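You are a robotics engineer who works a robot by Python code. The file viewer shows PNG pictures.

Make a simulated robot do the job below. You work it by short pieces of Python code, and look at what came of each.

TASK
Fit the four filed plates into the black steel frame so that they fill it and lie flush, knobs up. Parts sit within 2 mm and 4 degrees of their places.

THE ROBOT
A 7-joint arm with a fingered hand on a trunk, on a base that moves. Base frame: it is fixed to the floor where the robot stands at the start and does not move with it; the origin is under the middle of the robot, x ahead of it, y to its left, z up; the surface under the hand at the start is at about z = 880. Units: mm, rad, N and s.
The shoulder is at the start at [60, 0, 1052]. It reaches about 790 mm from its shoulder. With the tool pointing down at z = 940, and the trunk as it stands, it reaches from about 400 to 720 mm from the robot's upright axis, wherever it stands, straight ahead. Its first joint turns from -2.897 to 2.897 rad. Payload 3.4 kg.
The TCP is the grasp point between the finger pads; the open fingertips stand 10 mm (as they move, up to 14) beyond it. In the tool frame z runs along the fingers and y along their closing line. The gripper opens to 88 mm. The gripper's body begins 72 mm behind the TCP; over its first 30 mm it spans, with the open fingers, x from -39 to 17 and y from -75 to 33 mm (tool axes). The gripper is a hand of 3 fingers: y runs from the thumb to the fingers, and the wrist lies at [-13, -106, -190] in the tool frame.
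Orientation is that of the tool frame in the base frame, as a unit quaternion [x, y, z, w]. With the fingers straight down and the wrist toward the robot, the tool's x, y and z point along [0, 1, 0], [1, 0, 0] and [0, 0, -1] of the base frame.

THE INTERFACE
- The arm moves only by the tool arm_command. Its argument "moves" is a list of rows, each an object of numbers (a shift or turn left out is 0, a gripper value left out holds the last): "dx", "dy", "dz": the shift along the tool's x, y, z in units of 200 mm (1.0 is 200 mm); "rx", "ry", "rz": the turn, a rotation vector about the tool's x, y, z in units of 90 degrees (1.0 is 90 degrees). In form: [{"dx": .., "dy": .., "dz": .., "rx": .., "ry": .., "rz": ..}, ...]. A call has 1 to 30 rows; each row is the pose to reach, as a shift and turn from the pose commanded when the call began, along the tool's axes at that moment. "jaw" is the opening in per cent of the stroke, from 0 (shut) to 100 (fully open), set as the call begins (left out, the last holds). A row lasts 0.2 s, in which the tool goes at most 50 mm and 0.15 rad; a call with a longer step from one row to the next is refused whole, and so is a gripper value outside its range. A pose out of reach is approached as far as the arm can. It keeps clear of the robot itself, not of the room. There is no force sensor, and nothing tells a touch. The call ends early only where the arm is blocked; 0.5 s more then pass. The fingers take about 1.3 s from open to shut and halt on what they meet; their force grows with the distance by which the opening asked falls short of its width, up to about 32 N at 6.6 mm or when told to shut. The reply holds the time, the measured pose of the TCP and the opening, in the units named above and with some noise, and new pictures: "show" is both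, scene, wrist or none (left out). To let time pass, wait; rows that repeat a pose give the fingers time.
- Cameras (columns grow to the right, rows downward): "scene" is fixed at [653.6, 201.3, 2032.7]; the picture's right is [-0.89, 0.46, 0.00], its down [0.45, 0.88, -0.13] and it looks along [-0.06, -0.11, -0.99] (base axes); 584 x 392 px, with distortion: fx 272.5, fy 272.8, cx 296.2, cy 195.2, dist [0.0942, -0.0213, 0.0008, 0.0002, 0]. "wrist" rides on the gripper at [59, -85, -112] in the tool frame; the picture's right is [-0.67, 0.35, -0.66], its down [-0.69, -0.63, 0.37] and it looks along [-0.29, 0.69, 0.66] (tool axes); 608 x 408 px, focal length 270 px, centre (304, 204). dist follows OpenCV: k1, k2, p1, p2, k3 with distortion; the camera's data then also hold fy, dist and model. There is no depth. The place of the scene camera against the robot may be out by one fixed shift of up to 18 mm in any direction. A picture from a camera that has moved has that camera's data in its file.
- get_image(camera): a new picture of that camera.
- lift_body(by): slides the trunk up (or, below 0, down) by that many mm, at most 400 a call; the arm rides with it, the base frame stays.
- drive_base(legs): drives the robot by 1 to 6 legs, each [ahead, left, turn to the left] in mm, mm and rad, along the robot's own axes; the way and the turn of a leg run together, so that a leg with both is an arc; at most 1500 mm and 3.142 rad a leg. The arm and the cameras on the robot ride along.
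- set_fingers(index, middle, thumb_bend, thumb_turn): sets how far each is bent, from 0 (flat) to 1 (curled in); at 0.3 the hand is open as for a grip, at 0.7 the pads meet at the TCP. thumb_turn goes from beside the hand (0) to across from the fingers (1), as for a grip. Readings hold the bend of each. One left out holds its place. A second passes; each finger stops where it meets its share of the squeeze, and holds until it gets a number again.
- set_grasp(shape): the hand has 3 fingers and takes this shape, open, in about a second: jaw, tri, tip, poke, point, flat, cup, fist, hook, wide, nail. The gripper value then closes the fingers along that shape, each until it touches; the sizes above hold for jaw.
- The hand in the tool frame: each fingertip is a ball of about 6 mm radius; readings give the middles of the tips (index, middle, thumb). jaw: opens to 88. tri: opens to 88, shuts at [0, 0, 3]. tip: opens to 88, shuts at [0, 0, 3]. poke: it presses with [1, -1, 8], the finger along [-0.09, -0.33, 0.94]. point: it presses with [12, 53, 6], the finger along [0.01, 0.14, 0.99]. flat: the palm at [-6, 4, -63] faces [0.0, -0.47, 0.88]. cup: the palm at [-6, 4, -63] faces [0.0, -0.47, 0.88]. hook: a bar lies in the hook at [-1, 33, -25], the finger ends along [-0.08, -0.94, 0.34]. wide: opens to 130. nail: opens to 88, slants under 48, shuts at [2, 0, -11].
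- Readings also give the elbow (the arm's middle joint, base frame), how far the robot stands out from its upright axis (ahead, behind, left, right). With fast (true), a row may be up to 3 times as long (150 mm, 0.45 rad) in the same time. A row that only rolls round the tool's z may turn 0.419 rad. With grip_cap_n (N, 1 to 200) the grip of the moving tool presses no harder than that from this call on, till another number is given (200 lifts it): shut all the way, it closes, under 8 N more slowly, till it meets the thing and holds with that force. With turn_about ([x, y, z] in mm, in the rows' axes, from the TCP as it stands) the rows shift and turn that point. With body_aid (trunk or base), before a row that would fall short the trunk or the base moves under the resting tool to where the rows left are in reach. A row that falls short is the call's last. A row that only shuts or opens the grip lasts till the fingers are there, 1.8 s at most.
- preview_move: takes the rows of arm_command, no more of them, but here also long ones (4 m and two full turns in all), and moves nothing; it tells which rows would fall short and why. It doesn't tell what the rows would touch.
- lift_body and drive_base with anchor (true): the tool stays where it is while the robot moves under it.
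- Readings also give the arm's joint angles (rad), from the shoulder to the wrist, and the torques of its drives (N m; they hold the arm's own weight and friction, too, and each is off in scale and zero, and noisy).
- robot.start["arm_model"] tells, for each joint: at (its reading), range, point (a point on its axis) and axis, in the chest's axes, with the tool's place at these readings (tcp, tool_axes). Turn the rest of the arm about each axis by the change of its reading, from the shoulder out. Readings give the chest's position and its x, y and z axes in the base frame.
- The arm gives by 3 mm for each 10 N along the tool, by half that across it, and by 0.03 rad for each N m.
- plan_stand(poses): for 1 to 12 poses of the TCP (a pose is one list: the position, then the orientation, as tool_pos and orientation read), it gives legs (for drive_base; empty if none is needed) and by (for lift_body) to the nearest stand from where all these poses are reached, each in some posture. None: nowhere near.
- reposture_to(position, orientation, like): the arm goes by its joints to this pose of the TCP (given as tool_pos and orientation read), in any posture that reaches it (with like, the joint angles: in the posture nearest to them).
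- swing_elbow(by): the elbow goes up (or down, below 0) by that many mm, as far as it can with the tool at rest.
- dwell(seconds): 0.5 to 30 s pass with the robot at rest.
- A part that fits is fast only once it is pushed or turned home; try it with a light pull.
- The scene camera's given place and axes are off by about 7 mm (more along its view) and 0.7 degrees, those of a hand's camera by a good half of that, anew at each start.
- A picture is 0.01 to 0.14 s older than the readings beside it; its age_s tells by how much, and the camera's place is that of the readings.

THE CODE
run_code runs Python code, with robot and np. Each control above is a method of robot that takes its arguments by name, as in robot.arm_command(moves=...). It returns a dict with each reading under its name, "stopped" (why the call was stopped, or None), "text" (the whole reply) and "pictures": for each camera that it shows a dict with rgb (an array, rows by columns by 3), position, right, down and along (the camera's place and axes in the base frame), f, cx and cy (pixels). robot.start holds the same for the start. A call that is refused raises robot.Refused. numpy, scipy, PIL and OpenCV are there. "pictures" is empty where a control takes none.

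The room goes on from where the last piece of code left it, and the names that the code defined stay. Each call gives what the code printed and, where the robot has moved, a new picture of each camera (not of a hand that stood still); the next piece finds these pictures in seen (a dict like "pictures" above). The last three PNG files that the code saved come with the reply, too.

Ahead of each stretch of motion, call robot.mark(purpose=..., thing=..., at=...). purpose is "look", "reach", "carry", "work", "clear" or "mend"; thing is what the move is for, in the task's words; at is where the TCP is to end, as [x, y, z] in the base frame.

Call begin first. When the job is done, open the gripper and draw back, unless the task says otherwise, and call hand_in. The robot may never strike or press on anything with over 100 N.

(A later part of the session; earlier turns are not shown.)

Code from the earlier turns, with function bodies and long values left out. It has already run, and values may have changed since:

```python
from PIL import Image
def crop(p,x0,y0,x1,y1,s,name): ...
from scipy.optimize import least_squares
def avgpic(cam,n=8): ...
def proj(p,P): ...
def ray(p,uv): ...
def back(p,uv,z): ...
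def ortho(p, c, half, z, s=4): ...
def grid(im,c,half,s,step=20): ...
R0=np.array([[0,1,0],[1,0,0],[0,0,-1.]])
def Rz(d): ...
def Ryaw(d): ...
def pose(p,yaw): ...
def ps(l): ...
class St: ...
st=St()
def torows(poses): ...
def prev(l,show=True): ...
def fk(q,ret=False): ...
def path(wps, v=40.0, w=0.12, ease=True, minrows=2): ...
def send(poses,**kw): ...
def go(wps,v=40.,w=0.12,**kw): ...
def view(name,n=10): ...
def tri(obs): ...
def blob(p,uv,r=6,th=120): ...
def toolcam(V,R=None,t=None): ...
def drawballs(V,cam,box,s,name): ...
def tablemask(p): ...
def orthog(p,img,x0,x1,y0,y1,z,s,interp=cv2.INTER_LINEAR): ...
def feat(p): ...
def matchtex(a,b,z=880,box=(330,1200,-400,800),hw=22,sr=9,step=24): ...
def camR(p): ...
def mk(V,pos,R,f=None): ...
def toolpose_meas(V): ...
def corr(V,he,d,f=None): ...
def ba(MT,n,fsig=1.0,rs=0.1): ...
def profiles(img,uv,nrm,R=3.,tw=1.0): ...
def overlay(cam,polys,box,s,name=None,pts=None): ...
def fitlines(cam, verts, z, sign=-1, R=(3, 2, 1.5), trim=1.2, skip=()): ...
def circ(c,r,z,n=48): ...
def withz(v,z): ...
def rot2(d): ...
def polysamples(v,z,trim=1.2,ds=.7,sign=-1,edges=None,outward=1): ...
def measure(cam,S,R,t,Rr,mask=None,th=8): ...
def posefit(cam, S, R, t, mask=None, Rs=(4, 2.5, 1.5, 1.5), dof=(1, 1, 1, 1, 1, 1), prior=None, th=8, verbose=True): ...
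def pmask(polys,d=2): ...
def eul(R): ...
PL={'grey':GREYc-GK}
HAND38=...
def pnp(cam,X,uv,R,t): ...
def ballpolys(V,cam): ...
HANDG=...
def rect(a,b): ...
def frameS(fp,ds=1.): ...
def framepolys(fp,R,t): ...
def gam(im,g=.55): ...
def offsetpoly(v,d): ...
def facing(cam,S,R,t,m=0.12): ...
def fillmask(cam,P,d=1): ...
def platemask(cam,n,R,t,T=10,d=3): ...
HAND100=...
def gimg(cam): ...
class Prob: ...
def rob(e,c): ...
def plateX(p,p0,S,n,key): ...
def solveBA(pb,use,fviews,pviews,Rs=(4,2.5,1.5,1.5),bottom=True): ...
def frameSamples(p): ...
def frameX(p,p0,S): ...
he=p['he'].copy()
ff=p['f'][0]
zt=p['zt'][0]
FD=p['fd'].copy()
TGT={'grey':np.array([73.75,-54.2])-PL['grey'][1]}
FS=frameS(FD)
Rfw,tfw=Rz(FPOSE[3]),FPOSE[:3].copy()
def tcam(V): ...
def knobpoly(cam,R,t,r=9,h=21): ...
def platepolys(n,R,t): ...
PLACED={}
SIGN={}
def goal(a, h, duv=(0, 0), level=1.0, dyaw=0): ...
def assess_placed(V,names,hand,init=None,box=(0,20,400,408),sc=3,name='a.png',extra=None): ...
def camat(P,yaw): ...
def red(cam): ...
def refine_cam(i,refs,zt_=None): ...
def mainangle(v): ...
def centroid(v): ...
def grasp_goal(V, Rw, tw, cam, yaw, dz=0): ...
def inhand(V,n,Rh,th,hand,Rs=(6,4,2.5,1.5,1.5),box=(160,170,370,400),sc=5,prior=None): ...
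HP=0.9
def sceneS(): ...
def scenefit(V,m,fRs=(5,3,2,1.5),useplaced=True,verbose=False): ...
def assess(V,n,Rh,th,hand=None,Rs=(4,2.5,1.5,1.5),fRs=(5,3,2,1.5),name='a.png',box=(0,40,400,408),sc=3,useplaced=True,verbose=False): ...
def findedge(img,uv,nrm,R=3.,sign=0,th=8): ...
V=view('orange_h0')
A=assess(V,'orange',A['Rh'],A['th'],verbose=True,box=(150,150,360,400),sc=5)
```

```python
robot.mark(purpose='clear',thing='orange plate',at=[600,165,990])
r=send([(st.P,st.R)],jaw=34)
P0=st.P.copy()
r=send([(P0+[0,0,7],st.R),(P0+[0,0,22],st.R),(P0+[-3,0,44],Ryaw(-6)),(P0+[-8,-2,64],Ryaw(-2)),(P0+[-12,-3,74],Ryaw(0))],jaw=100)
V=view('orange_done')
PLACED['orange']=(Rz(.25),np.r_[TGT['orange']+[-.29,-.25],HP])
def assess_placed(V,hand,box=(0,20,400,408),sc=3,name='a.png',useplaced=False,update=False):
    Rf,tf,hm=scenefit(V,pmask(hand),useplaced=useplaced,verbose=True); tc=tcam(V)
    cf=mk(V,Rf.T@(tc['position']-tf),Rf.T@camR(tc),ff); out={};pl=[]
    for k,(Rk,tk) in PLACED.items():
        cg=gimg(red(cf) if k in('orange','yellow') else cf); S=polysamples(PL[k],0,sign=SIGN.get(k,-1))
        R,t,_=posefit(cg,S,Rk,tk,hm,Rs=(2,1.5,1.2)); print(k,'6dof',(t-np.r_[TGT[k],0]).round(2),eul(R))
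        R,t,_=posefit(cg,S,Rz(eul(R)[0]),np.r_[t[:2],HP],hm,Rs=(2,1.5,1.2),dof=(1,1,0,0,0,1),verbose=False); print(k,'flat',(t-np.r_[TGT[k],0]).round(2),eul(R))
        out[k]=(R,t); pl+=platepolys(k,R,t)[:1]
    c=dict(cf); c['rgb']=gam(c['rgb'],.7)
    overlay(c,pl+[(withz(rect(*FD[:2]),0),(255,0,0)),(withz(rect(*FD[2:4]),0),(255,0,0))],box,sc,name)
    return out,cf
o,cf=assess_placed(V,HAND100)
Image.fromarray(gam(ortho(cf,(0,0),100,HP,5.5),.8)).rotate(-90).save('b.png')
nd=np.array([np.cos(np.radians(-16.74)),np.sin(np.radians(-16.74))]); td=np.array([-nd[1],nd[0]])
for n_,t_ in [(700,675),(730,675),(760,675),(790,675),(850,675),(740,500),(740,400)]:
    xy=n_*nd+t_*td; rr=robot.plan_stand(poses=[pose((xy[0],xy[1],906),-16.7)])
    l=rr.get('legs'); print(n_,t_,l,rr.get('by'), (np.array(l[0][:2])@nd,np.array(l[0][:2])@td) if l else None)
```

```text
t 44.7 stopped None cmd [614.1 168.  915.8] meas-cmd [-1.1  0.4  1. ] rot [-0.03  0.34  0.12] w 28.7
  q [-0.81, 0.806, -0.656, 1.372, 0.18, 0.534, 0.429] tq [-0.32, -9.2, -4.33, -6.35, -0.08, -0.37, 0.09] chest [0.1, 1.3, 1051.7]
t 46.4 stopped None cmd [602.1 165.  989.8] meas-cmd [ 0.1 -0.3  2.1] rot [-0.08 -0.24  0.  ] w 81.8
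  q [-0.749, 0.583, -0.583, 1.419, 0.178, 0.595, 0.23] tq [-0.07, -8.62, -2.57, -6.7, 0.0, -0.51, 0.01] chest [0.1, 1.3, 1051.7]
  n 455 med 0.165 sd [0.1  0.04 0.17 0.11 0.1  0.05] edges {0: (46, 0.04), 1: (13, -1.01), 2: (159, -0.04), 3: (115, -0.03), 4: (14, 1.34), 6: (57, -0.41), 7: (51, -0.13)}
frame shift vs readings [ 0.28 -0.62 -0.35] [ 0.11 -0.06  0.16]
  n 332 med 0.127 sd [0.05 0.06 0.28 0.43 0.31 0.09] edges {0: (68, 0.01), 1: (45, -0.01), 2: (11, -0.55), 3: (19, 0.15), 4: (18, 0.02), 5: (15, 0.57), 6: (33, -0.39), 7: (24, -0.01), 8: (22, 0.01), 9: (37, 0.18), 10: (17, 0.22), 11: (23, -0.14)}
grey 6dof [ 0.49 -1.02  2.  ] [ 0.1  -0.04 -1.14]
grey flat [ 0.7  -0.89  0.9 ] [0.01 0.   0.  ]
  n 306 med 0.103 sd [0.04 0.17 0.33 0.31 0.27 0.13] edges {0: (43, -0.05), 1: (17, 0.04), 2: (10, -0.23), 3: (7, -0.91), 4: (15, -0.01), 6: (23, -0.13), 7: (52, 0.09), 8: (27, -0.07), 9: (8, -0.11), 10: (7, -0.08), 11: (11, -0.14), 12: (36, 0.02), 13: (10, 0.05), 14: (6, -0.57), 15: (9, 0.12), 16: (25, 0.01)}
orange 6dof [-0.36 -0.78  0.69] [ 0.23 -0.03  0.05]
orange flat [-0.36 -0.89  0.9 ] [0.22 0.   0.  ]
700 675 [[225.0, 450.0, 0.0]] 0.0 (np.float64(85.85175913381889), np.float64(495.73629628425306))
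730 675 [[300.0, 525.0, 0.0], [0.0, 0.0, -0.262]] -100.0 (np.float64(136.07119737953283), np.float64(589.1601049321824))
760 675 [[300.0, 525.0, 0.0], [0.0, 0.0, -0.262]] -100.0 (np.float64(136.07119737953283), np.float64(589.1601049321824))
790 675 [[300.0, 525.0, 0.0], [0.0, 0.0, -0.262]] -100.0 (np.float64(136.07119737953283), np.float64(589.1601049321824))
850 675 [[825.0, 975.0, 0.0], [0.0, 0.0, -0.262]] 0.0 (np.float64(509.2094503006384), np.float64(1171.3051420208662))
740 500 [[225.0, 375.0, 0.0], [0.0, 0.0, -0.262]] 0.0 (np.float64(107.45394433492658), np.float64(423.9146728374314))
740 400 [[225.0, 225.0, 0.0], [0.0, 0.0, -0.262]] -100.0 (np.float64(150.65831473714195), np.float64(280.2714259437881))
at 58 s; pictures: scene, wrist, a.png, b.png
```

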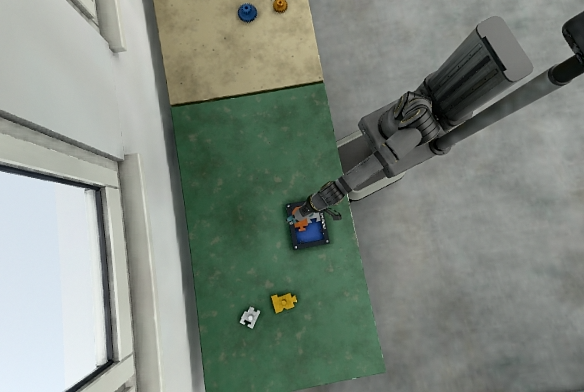

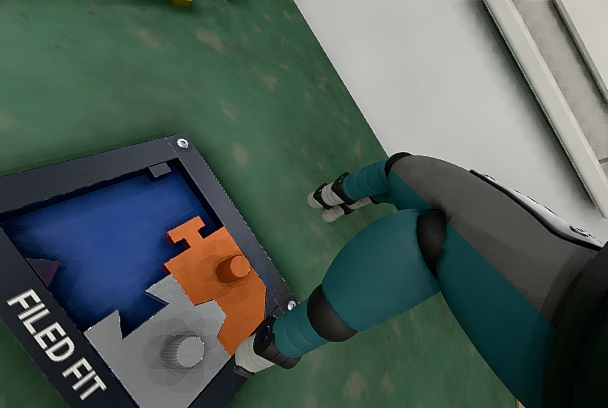

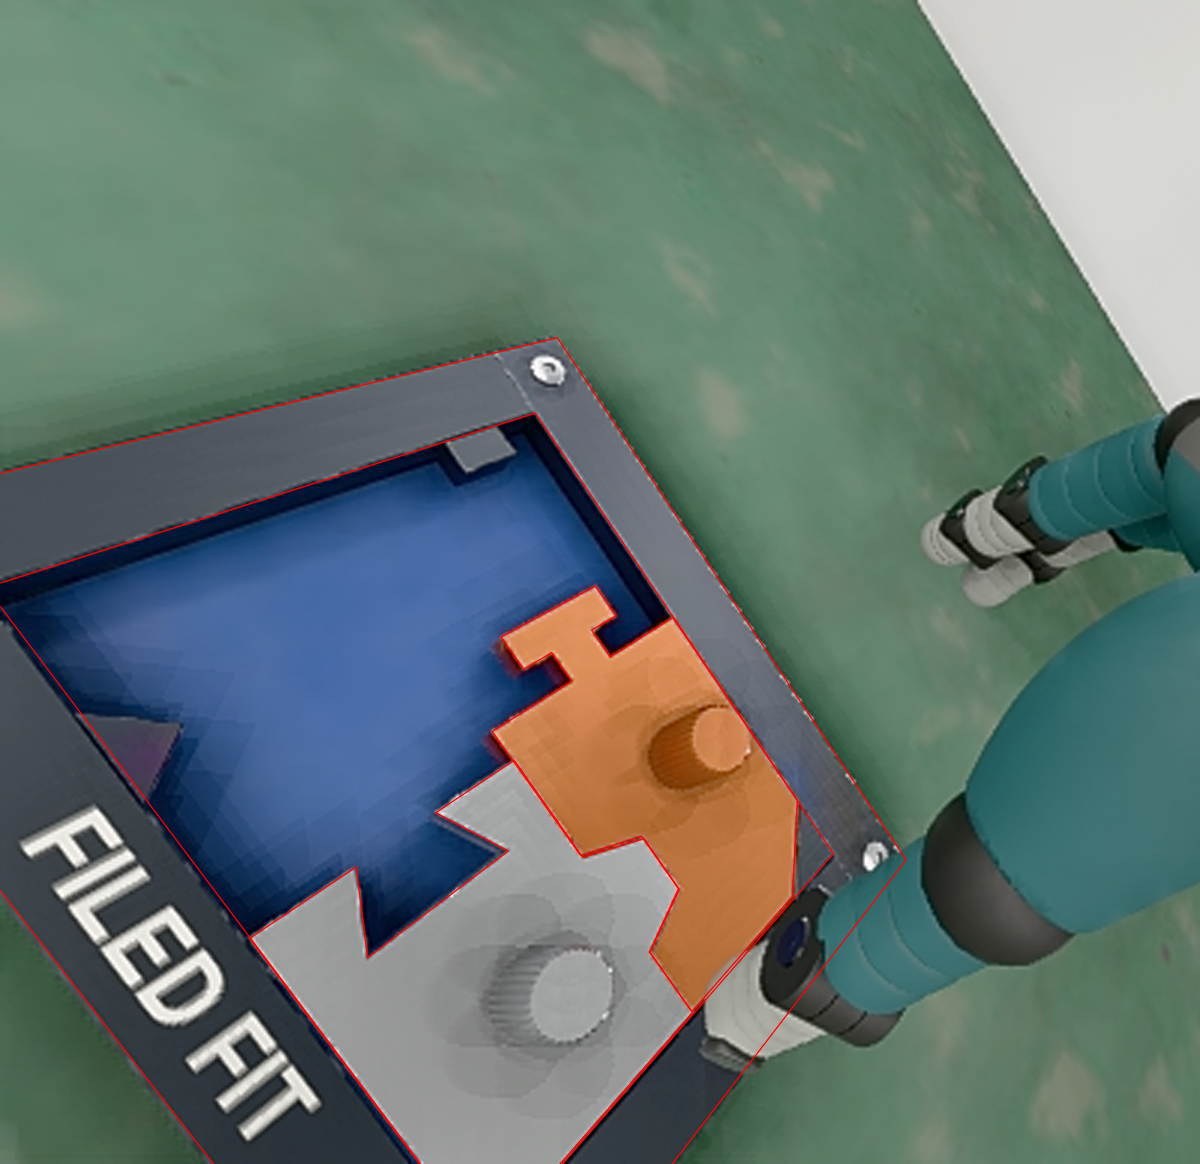

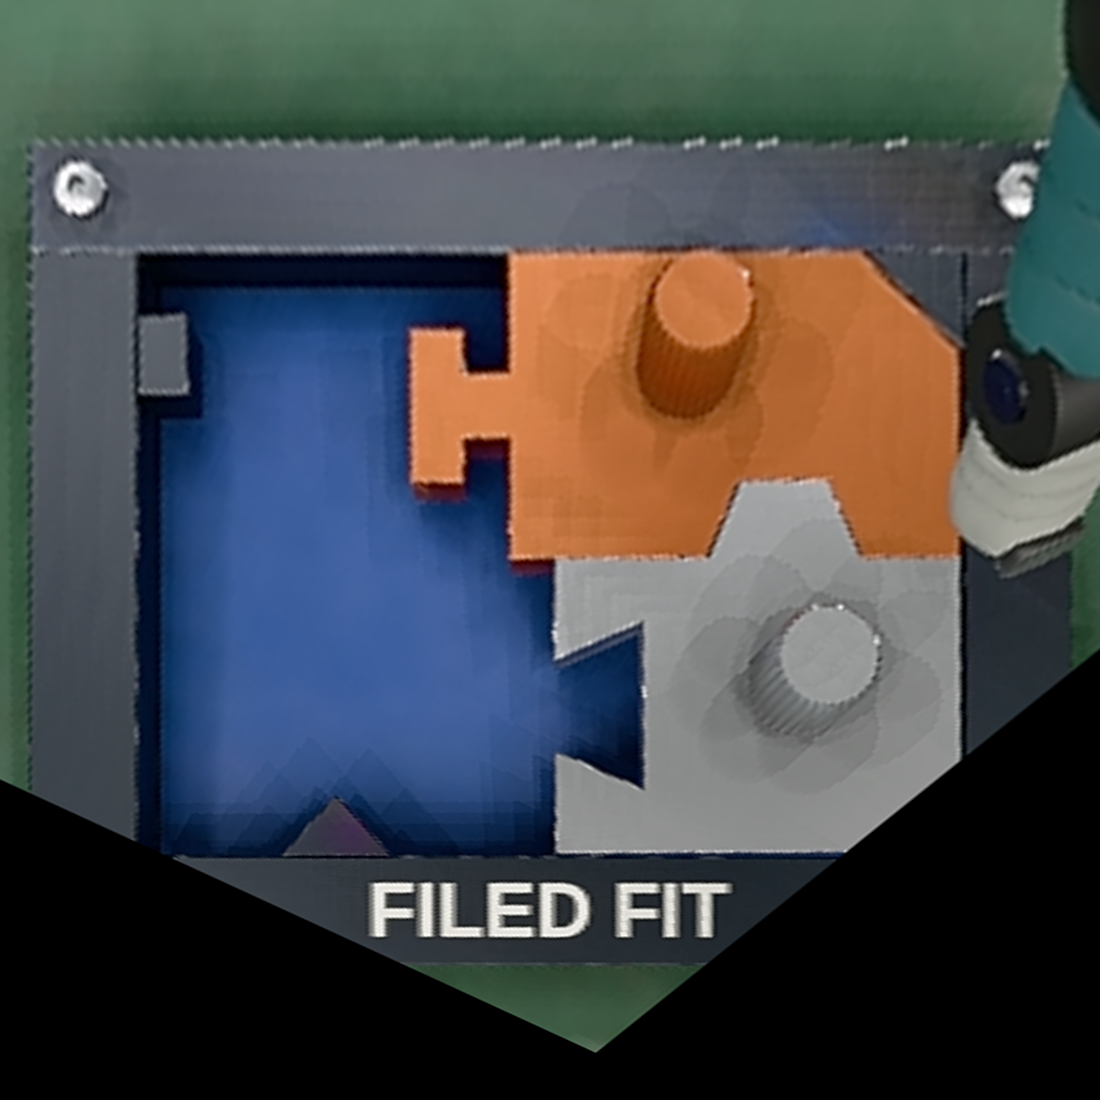

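```python
def relprev(n_,t_,l,hd=-16.74):
    b=np.r_[n_*nd+t_*td,0]
    return prev([(Rz(-hd)@(np.array(p,float)-b),y-hd) for p,y in l])
W=(951,421);Wp=(622,237);Y=(812,432);Yp=(569,242)
for psi in (15,25):
  print(psi)
  relprev(98,600,[((*W,985),psi),((*W,906),psi),((*W,955),psi),((850,370,960),psi-40),((740,300,960),psi-90),((*Wp,955),psi-143.7),((*Wp,916),psi-143.7),((*Wp,985),psi-143.7),((*Y,985),-70),((*Y,906),-70),((*Y,955),-70),((690,340,960),-30),((*Yp,955),12),((*Yp,916),12)])
```

```text
15
every row is in reach
fingertips at the last pose, as now bent (base frame): [[416.0, -176.0, 914.0], [425.0, -187.0, 913.0], [333.0, -228.0, 916.0]]
25
every row is in reach
fingertips at the last pose, as now bent (base frame): [[416.0, -176.0, 914.0], [425.0, -187.0, 913.0], [333.0, -228.0, 916.0]]
at 61 s; pictures: scene, wrist
```

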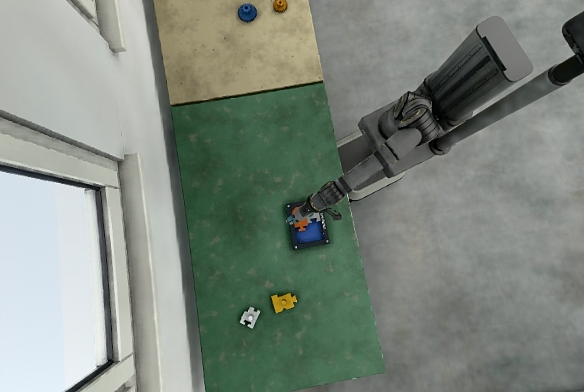

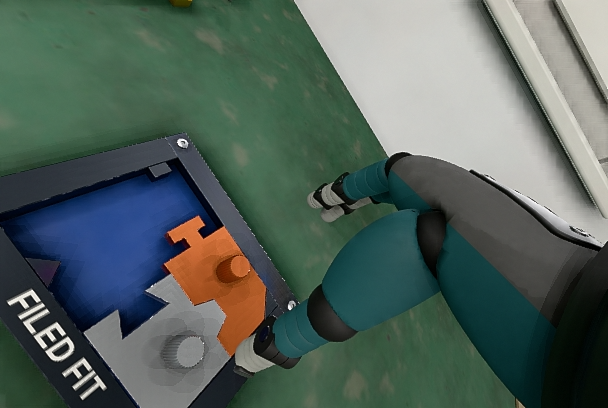

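```python
b=98*nd+600*td; thd=np.radians(-16.74)
Vm=np.array([[np.sin(thd),-(1-np.cos(thd))],[1-np.cos(thd),np.sin(thd)]])/thd
al=np.linalg.solve(Vm,b); print(b,al)
robot.mark(purpose='reach',thing='white plate',at=[954,422,906])
before=st.last
r=robot.drive_base(legs=[[float(al[0]),float(al[1]),float(thd)]])
print(r['text'])
```

```text
[266.66440291 546.34613225] [184.95231651 581.40956723]
time_s: 65.2
tool_pos: [886.4, 535.1, 992.1]
orientation: [0.802, 0.598, 0.0, 0.002]
width: 81.8
shape: jaw
bend: [0.31, 0.3, 0.34, 0.97]
fingertips: [[4.8, 48.0, 3.0], [-8.7, 49.6, 4.6], [0.6, -50.4, 1.2]]
joint angles: [-0.745, 0.583, -0.581, 1.421, 0.18, 0.595, 0.227]
joint torques: [-1.04, -7.96, -2.93, -7.4, -0.07, -0.38, 0.12]
elbow: [477.3, 587.4, 1252.7]
trunk travel left (down, up): [-525.0, 65.0]
robot x, y, heading: [265.0, 548.6, -0.288]
stands out: [665.0, 268.0, 265.0, 277.0]
chest position: [263.0, 551.0, 1051.2]
chest axes: [[0.9585, -0.2852, 0.0002], [0.2852, 0.9585, -0.0005], [-0.0001, 0.0005, 1.0]]
at 66 s; pictures: scene, wrist
```

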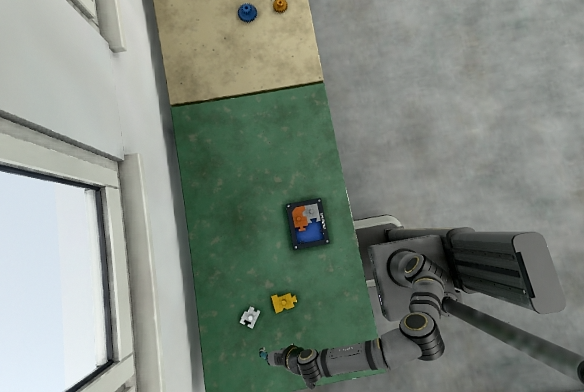

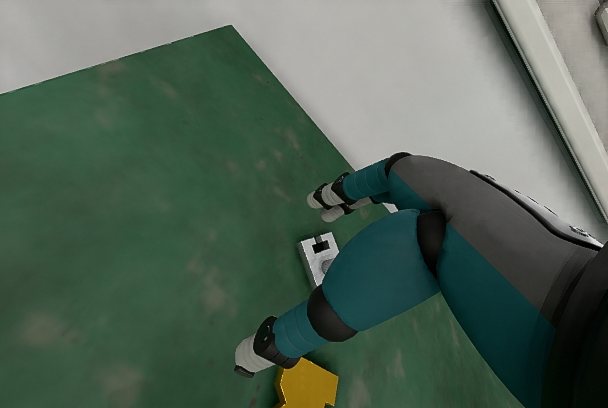

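```python
st.last=r
hd=np.degrees(np.arctan2(.2852,.9585)); 
st.P=np.r_[(Rz(-hd)@(st.P-[.1,1.3,0]))[:2]+[263,551],st.P[2]]; st.R=Rz(-hd)@st.R; print(st.P)
he_old=he.copy(); he[1]+=4.0; KT=np.array([0.0,0.2,14.6]); tfw=tfw+[4,0,0]
V=view('arrive')
r=go([((955,420,978),Ryaw(20))],v=30,w=.11,jaw=100)
V=view('white_above'); crop(V,130,195,310,385,6,'a.png')
cam=corr(V,he,np.zeros(6),ff)
c=(955,421); Image.fromarray(grid(ortho(cam,c,60,zt+10,7),c,60,7,10)).save('b.png')
```

```text
[886.715198   536.15760026 989.80535317]
t 78.9 stopped None cmd [955. 420. 978.] meas-cmd [ 0.   0.4 -0.1] rot [-0.25  0.04 -0.21] w 81.8
  q [-0.014, 1.178, -0.07, 0.349, 0.475, 1.107, -0.733] tq [-0.82, -11.26, 0.06, -7.63, 0.19, -0.23, 0.13] chest [263.5, 550.7, 1051.2]
at 86 s; pictures: scene, wrist, a.png, b.png
```

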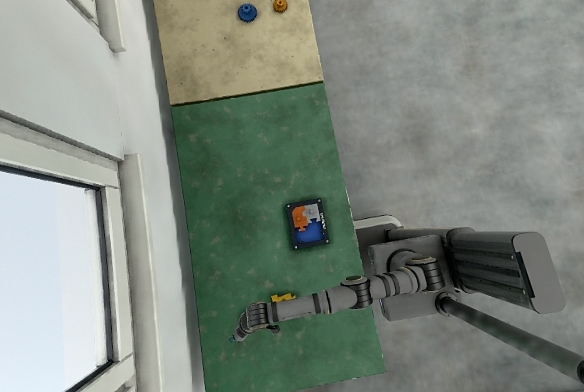

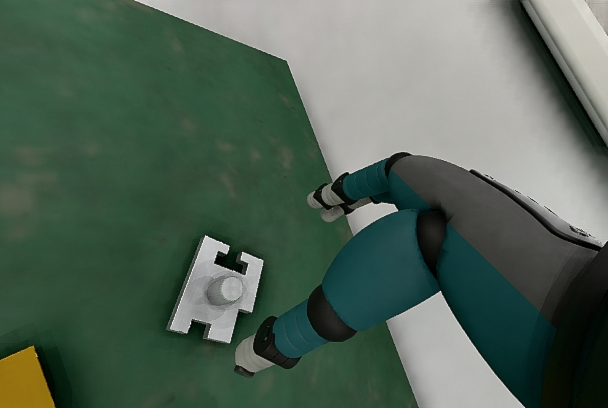

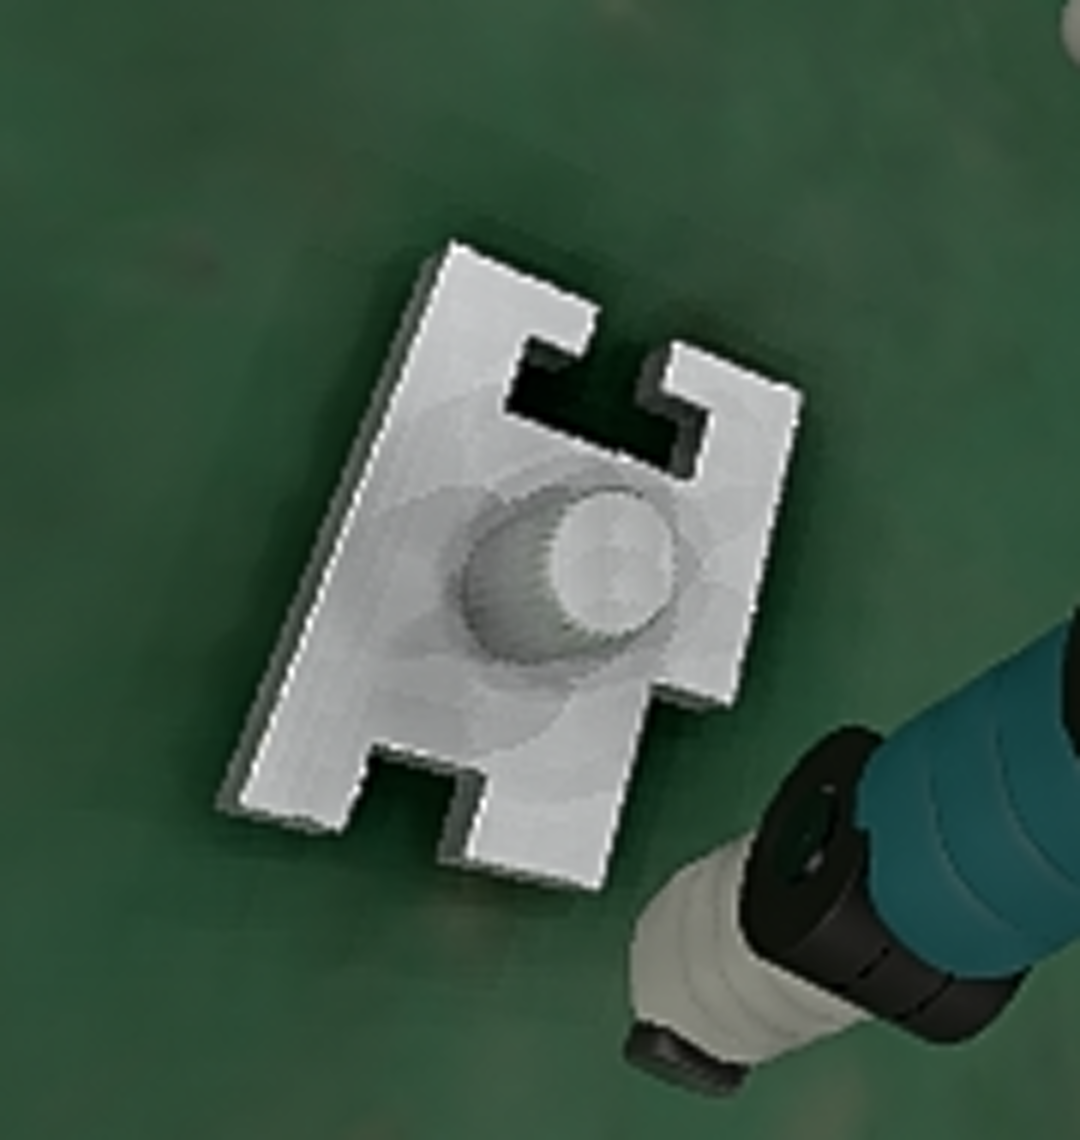

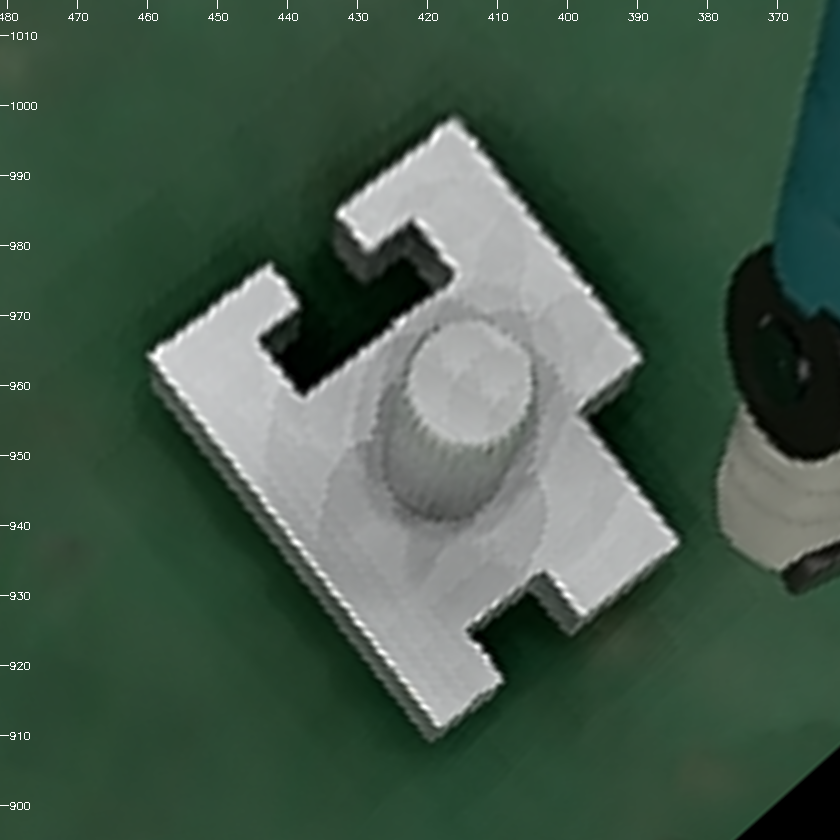

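```python
px=np.array([(604,888),(651,681),(734,703),(803,395),(673,340),(661,387),(710,409),(695,481),(505,410),(528,336),(583,356),(600,308),(452,241),(239,807),(343,830),(372,745),(487,773),(464,859)])/6+[130,195]-.5
vw=back(cam,px,zt+10)[:,:2]; print(centroid(vw)[1])
vw,info=fitlines(gimg(cam),vw,zt+10,R=(2,1.5,1.5)); print(info)
ang=mainangle(vw); kW=back(cam,np.array([612,562])/6+[130,195]-.5,zt+31)
print(ang,kW); wv=((vw-kW[:2])@rot2(ang)); print(wv.round(2), centroid(wv))
overlay(cam,[(withz(vw,zt+10),(255,0,0)),(circ(kW,8,zt+31),(255,0,0)),(circ(kW,8.7,zt+10),(255,0,0))],(155,225,275,355),8,'a.png');
print((PL['orange']+TGT['orange']).round(2))
```

```text
2951.50960684233
[(35, 0.04), (16, 0.04), (67, 0.06), (33, 0.05), (9, 0.03), (10, 0.02), (13, 0.04), (43, 0.06), (14, 0.02), (10, 0.02), (9, 0.08), (32, 0.05), (105, 0.03), (15, 0.08), (10, 0.06), (19, 0.03), (11, 0.02), (24, 0.05)]
37.91292835470704 [949.22161614 417.6588819  912.94900085]
[[-29.95 -19.54]
 [ -6.06 -19.58]
 [ -5.9  -31.54]
 [ 37.76 -31.56]
 [ 37.55  -9.64]
 [ 30.01  -9.72]
 [ 29.9  -17.64]
 [ 19.75 -17.63]
 [ 19.63  10.24]
 [ 30.06  10.34]
 [ 29.88   2.35]
 [ 37.6    2.15]
 [ 37.66  24.12]
 [-30.03  24.15]
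 [-29.64  12.34]
 [-21.11  11.91]
 [-20.95  -1.83]
 [-29.86  -1.67]] (array([ 4.25127249, -1.98475356]), np.float64(2971.70470298426))
[[ -6.98  -0.63]
 [ 28.33  -0.63]
 [ 34.34  13.3 ]
 [ 50.5   13.3 ]
 [ 56.63  -0.63]
 [ 74.4   -0.63]
 [ 74.4   37.07]
 [ 56.36  55.1 ]
 [ -6.98  55.1 ]
 [ -6.98  33.15]
 [-15.46  33.15]
 [-15.46  41.1 ]
 [-25.02  41.1 ]
 [-25.02  13.28]
 [-15.66  13.28]
 [-15.66  21.22]
 [ -6.98  21.22]]
at 86 s; pictures: a.png
```

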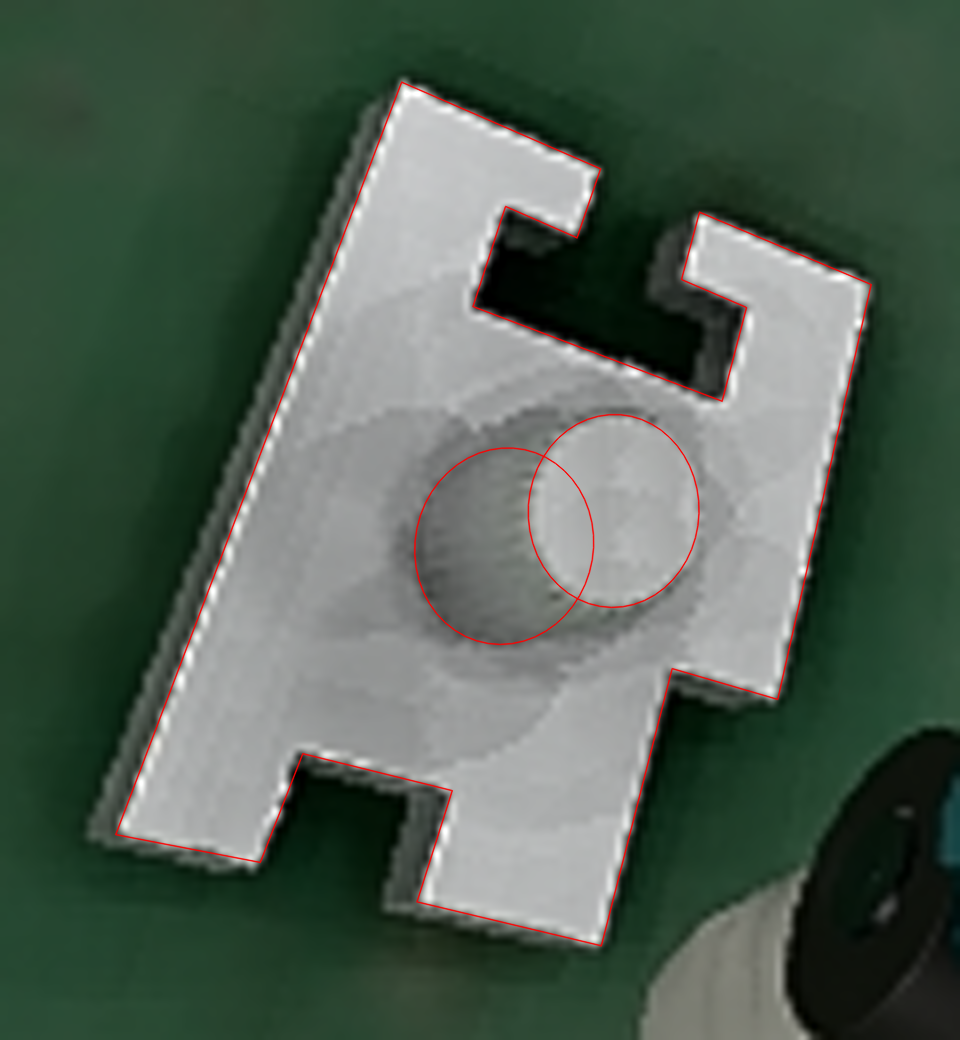

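```python
PL['white']=np.array([[-29.92,-19.56],[-5.98,-19.56],[-5.98,-31.55],[37.64,-31.55],[37.64,-9.68],[29.96,-9.68],[29.96,-17.64],[19.69,-17.64],[19.69,10.29],[29.96,10.29],[29.96,2.25],[37.64,2.25],[37.64,24.13],[-29.92,24.13],[-29.92,12.15],[-21.03,12.15],[-21.03,-1.75],[-29.92,-1.75]])
TGT['white']=np.array([-45.1,30.9])
Rw,tw=Rz(ang),np.r_[kW[:2],zt+10]
P,Rt=toolpose_meas(V); off=st.P-P
g=grasp_goal(V,Rw,tw,cam,20,1.5); g=(g[0]+off,g[1]); print(g[0],off)
r=go([(g[0]+[0,0,26],g[1]),g],v=17,jaw=38)
V=view('white_low',3)
P,Rt=toolpose_meas(V)
Rh,th=inhand(V,'white',Rt.T@Rw,Rt.T@(tw-P),HAND38)
```

```text
[947.87247238 417.993197   908.75430213] [-1.16120524  0.40271913  0.70530128]
t 89.9 stopped None cmd [947.9 418.  908.8] meas-cmd [ 1.4 -0.4  0.8] rot [-0.25  0.04 -0.21] w 32.8
  q [0.0, 1.093, -0.014, 0.721, 0.51, 0.848, -0.885] tq [-0.71, -11.2, 0.45, -6.97, 0.18, -0.29, 0.06] chest [263.5, 550.7, 1051.2]
  n 235 med 0.069 sd [0.16 0.24 0.42 0.46 0.16 0.19] edges {2: (27, -0.02), 7: (22, 0.04), 8: (12, 0.1), 9: (8, 0.19), 10: (6, 0.16), 11: (28, -0.02), 12: (93, 0.02), 13: (12, -0.03), 14: (10, 0.25), 15: (5, -0.03), 16: (1, 0.32), 17: (11, 0.03)}
in hand [-0.08  0.08 18.  ] [18.41 -0.83  0.07] [[4.5, 22.3, 2.9], [-8.0, 23.2, 3.3], [-0.3, -23.8, 2.5]]
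at 90 s; pictures: scene, wrist, a.png
```

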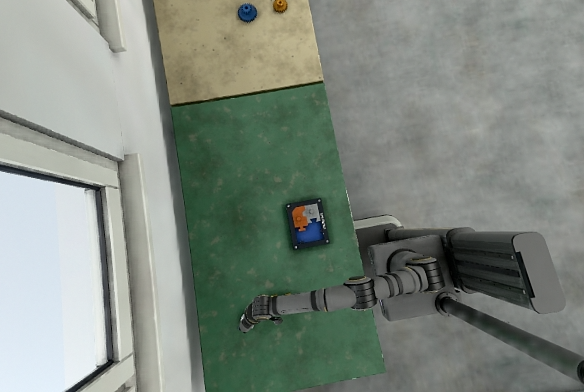

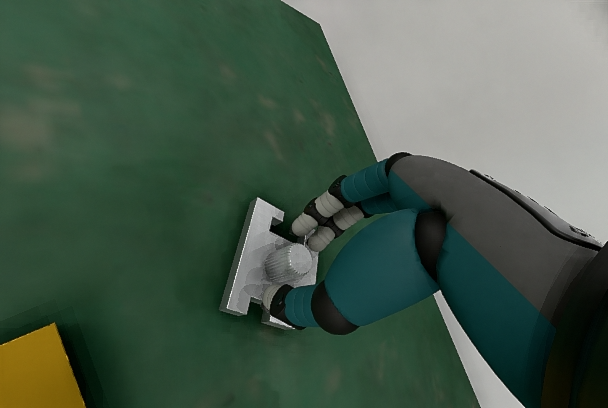

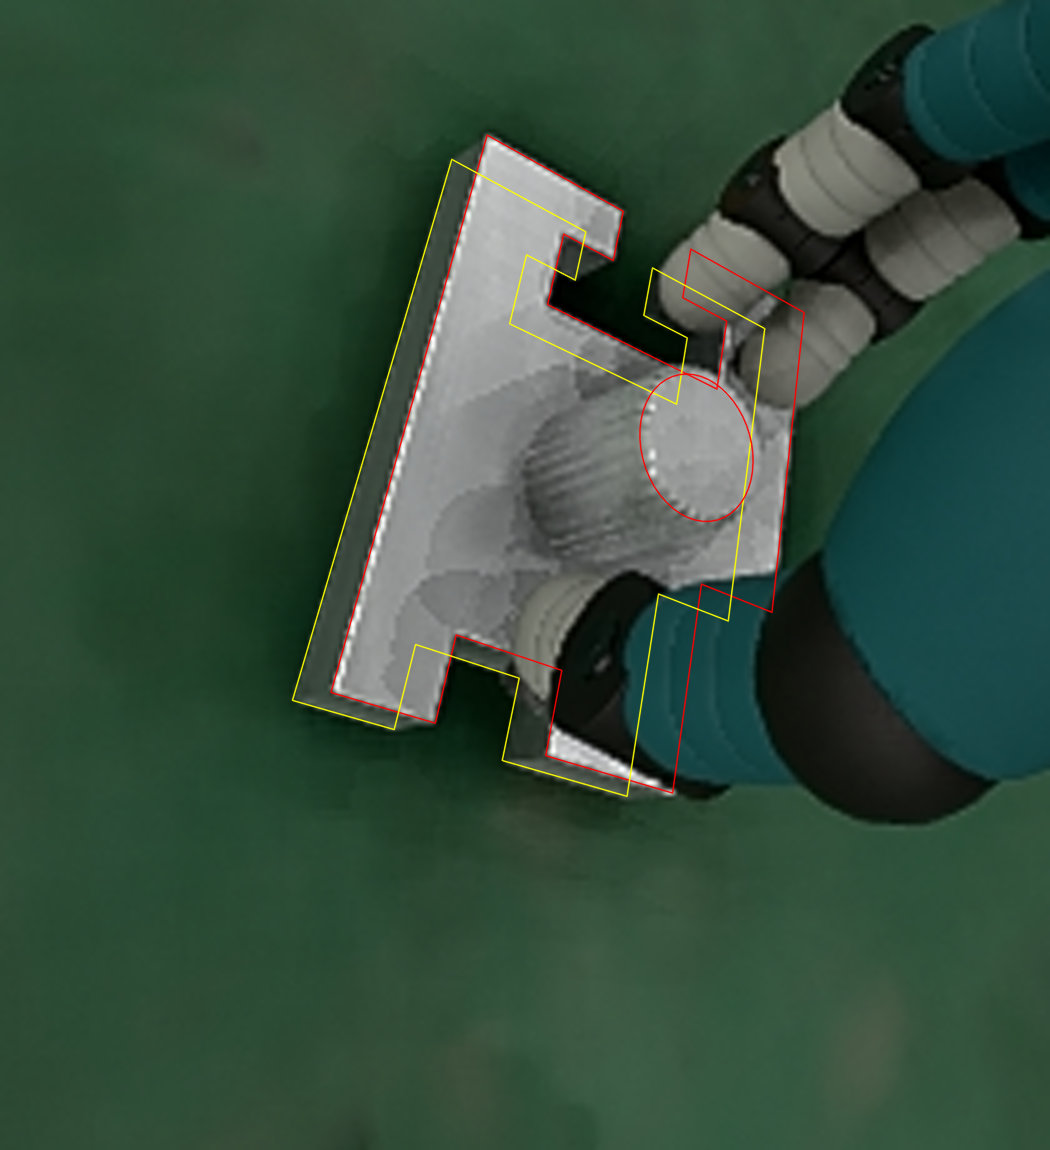

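```python
Rh,th=inhand(V,'white',Rt.T@Rw,th,HAND38,Rs=(3,2,1.5,1.5),prior=[5,5,5,.08,.08,2])
d=th-KT; print(d)
r=go([(st.P+st.R@d,st.R)],v=5)
r=send([(st.P,st.R)],jaw=0,grip_cap_n=7)
V=view('white_grip',4); P,Rt=toolpose_meas(V)
Rh,th=inhand(V,'white',Rt.T@Rw,KT.copy(),HANDG,prior=[5,5,5,.08,.08,3])
```

```text
n 234 med 0.075 sd [0.06 0.11 0.16 0.08 0.07 0.09] edges {2: (25, 0.06), 7: (20, 0.05), 8: (12, 0.09), 9: (9, 0.23), 10: (8, 0.11), 11: (28, -0.05), 12: (92, 0.03), 13: (14, -0.16), 14: (10, 0.41), 15: (5, -0.12), 16: (1, 0.06), 17: (10, 0.19)}
in hand [ 0.13 -0.22 17.43] [18.18 -0.2   0.21] [[4.5, 22.3, 2.9], [-8.0, 23.2, 3.3], [-0.3, -23.8, 2.5]]
[ 0.12665505 -0.42415256  2.82649724]
t 90.5 stopped None cmd [947.4 418.  905.9] meas-cmd [ 2.5 -1.4  3.1] rot [-0.25  0.04 -0.21] w 32.9
  q [0.002, 1.094, -0.014, 0.721, 0.51, 0.848, -0.887] tq [-0.02, -10.86, 0.41, -7.29, 0.23, -0.26, 0.02] chest [263.4, 550.7, 1051.2]
t 92.4 stopped None cmd [947.4 418.  905.9] meas-cmd [1.5 0.8 1.8] rot [-0.32 -0.06 -0.21] w 10.4
  q [0.002, 1.096, -0.012, 0.719, 0.51, 0.846, -0.887] tq [-0.26, -10.92, 0.16, -7.61, 0.17, -0.21, 0.08] chest [263.5, 550.7, 1051.2]
  n 243 med 0.069 sd [0.06 0.09 0.15 0.08 0.07 0.08] edges {0: (12, 0.02), 7: (10, -0.0), 8: (12, 0.04), 9: (9, 0.12), 10: (8, 0.13), 11: (28, 0.03), 12: (93, 0.02), 13: (14, -0.13), 14: (8, 0.4), 15: (17, 0.03), 16: (10, 0.12), 17: (22, 0.09)}
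in hand [-0.08 -0.47 15.77] [19.16 -0.18  0.27] [[5.4, 12.2, 4.1], [-9.7, 11.6, 2.5], [-0.1, -12.6, 2.9]]
at 92 s; pictures: scene, wrist, a.png
```

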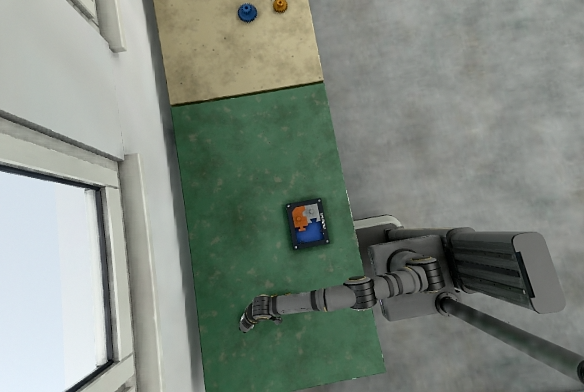

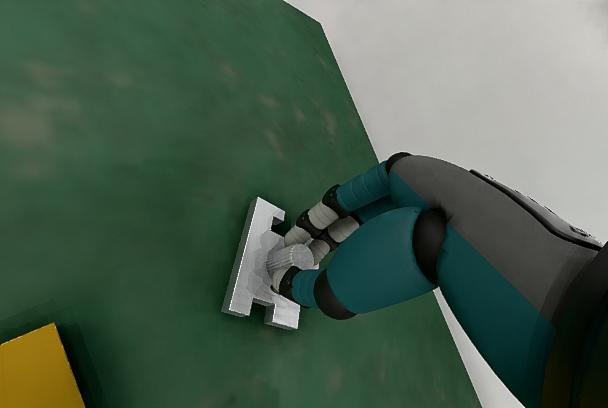

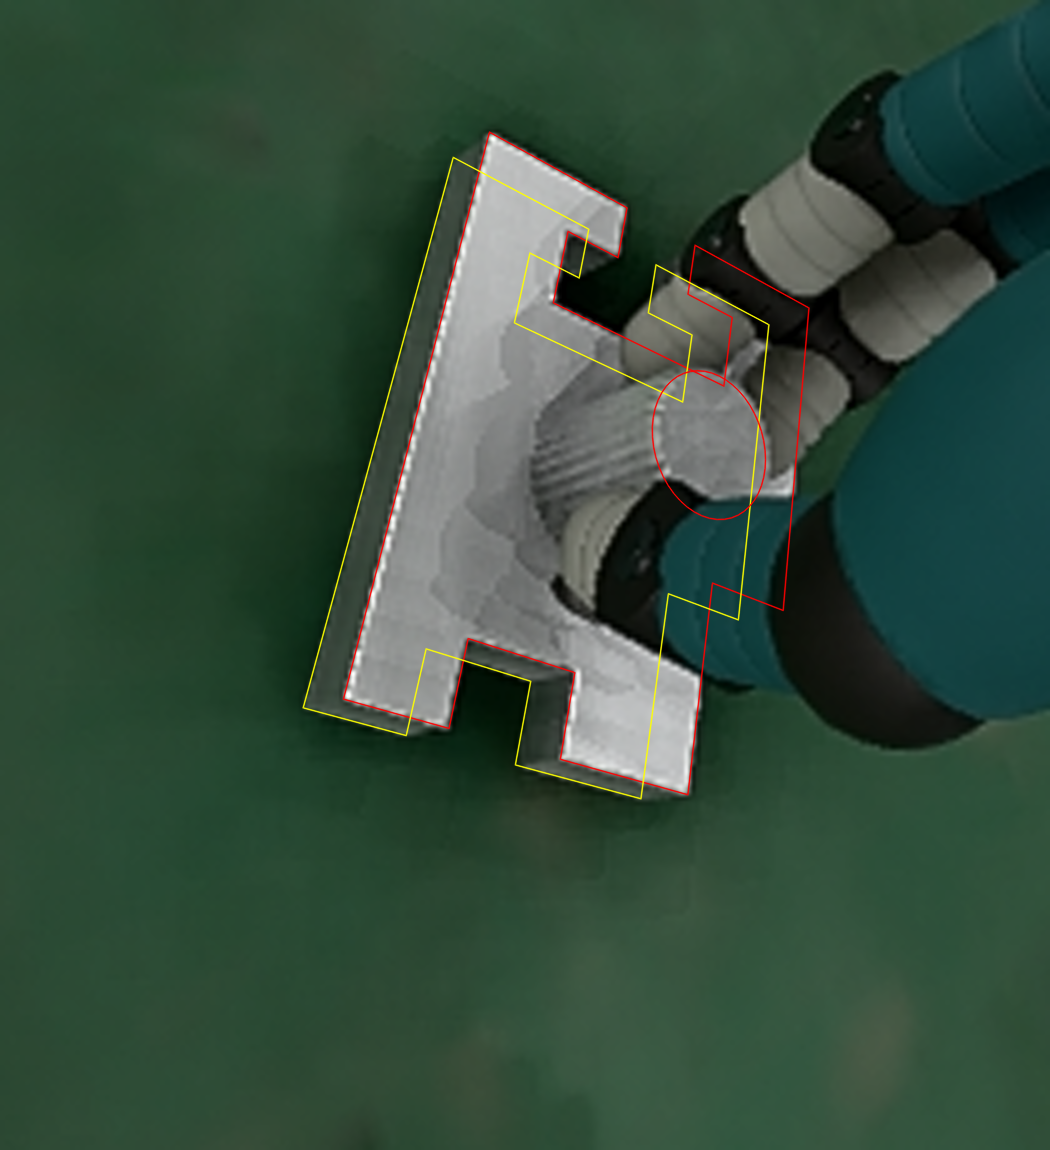

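```python
REFW=(V,Rh.copy(),th.copy())
yw=-106.74-eul(R0@Rh)[0]; kw=tfw+Rfw@np.r_[TGT['white'],0]; print(yw,kw)
robot.mark(purpose='carry',thing='white plate',at=[631,235,917])
P0=st.P.copy()
lift=[(P0+[0,0,h],st.R) for h in (2,8,18,31)]
sv=(st.P,st.R); st.P,st.R=lift[-1]
rest=path([((935,408,955),Ryaw(14)),((900,385,962),Ryaw(-2)),((770,308,962),Ryaw(-60)),((kw[0]+8,kw[1]+5,960),Ryaw(yw+5)),((kw[0],kw[1],947),Ryaw(yw))],v=30,w=.125)
st.P,st.R=sv
print(len(lift+rest)); pr=robot.preview_move(moves=torows(lift+rest)); print(pr['text'])
if 'every row' in pr['text']:
    r=send(lift+rest,grip_cap_n=10)
    V=view('white_hover',4); crop(gam(V['rgb'],.7),0,40,400,408,3,'b.png')
```

```text
-125.89999999999999 [631.35982226 235.24474641 901.46989164]
27
every row is in reach
fingertips at the last pose, as now bent (base frame): [[629.0, 223.0, 944.0], [618.0, 231.0, 945.0], [640.0, 246.0, 945.0]]
t 98.4 stopped None cmd [631.4 235.2 947. ] meas-cmd [0.5 0.7 1.4] rot [-0.11 -0.33  0.15] w 10.4
  q [-0.724, 0.916, -1.342, 1.731, 0.283, 1.049, 1.335] tq [0.11, -6.1, -7.55, -4.62, -0.26, -0.16, 0.13] chest [263.2, 550.8, 1051.1]
at 98 s; pictures: scene, wrist, b.png
```

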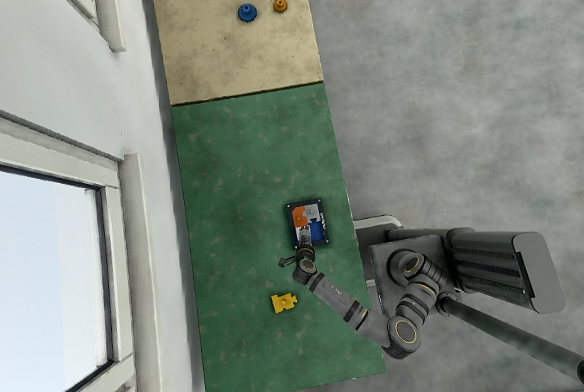

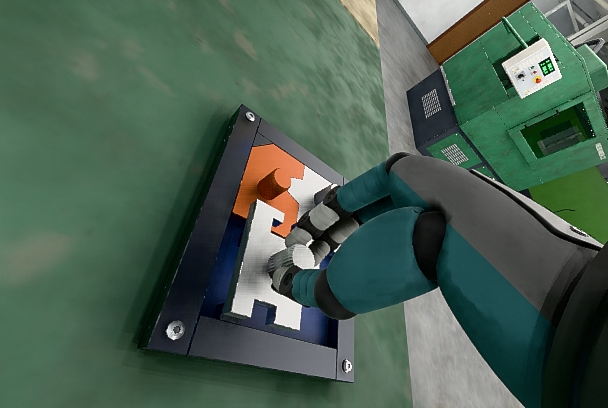

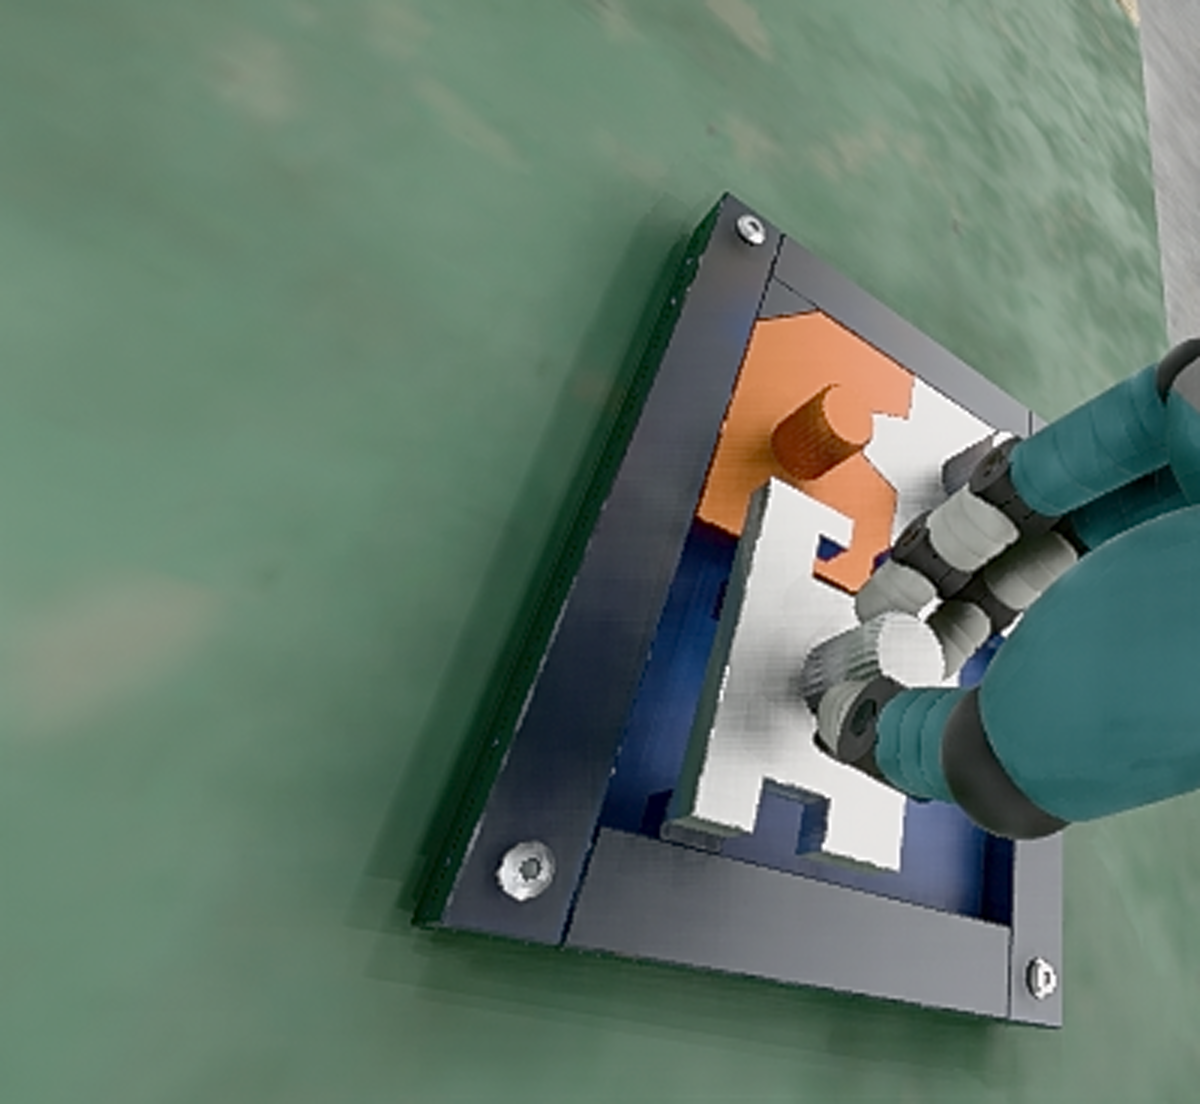

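```python
tc=tcam(V); P,Rt=toolpose_meas(V); Rf0,tf0=Rt.T@Rfw,Rt.T@(tfw-P)
uv=np.array([(727,192),(436,925),(1061,1026)])/3+[0,40]-.5
X=np.array([[FD[2],FD[3],0],[-FD[2],FD[3],0],[-FD[2],-FD[3],0]])
s=least_squares(lambda d:(proj(tc,X@Rf0.T+tf0+d)-uv).ravel(),np.zeros(3)); print(Rt@s.x,s.fun)
tfw=tfw+Rt@s.x
SIGN['orange']=0; SIGN['grey']=0
def sceneS():
    L=[FS]
    for j,(k,(R,t)) in enumerate(PLACED.items()):
        S=polysamples(PL[k],0,ds=1.,sign=SIGN.get(k,-1)); S[:,:3]=S[:,:3]@R.T+t; S[:,3:6]=S[:,3:6]@R.T; S[:,6:9]=S[:,6:9]@R.T; S[:,10]+=100*(j+1); L.append(S)
    return np.concatenate(L)
A=assess(V,'white',Rh,th,Rs=(5,3,2,1.5,1.5),verbose=True,useplaced=False,box=(130,90,370,400),sc=4)
```

```text
[1.41864106 1.28988739 0.4740503 ] [-0.96346972 -0.02424344  0.37321188 -0.42248403  0.2433336   0.68925763]
  n 231 med 0.169 sd [0.14 0.16 0.28 0.37 0.28 0.16] edges {0: (11, -0.03), 7: (10, 0.01), 8: (10, 0.22), 9: (9, 0.23), 10: (6, 0.33), 11: (26, 0.03), 12: (91, 0.04), 13: (13, -0.2), 14: (10, 0.8), 15: (16, 0.31), 16: (8, 0.35), 17: (21, -0.03)}
  n 531 med 0.175 sd [0.06 0.04 0.11 0.08 0.06 0.03] edges {0: (38, 0.06), 1: (95, -0.03), 2: (159, 0.08), 3: (119, 0.07), 4: (13, 0.73), 6: (44, 0.58), 7: (63, 0.54)}
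frame shift vs readings [-0.6  -0.04  0.04] [-0.28  0.2  -0.22]
  grey now [-0.13  0.36] 0.19 92
  orange now [-1.19  0.1 ] 0.34 204
in hand [-1.19 -0.72 16.07] [19.31  1.43 -0.13]
in frame [-45.99  28.    30.81] err [-0.89 -2.9 ] yaw,tilt v,tilt u [0.36 1.8  0.25]
bottom z range 19.49 21.86 bottom err [-1.2  -2.85]
at 98 s; pictures: a.png
```

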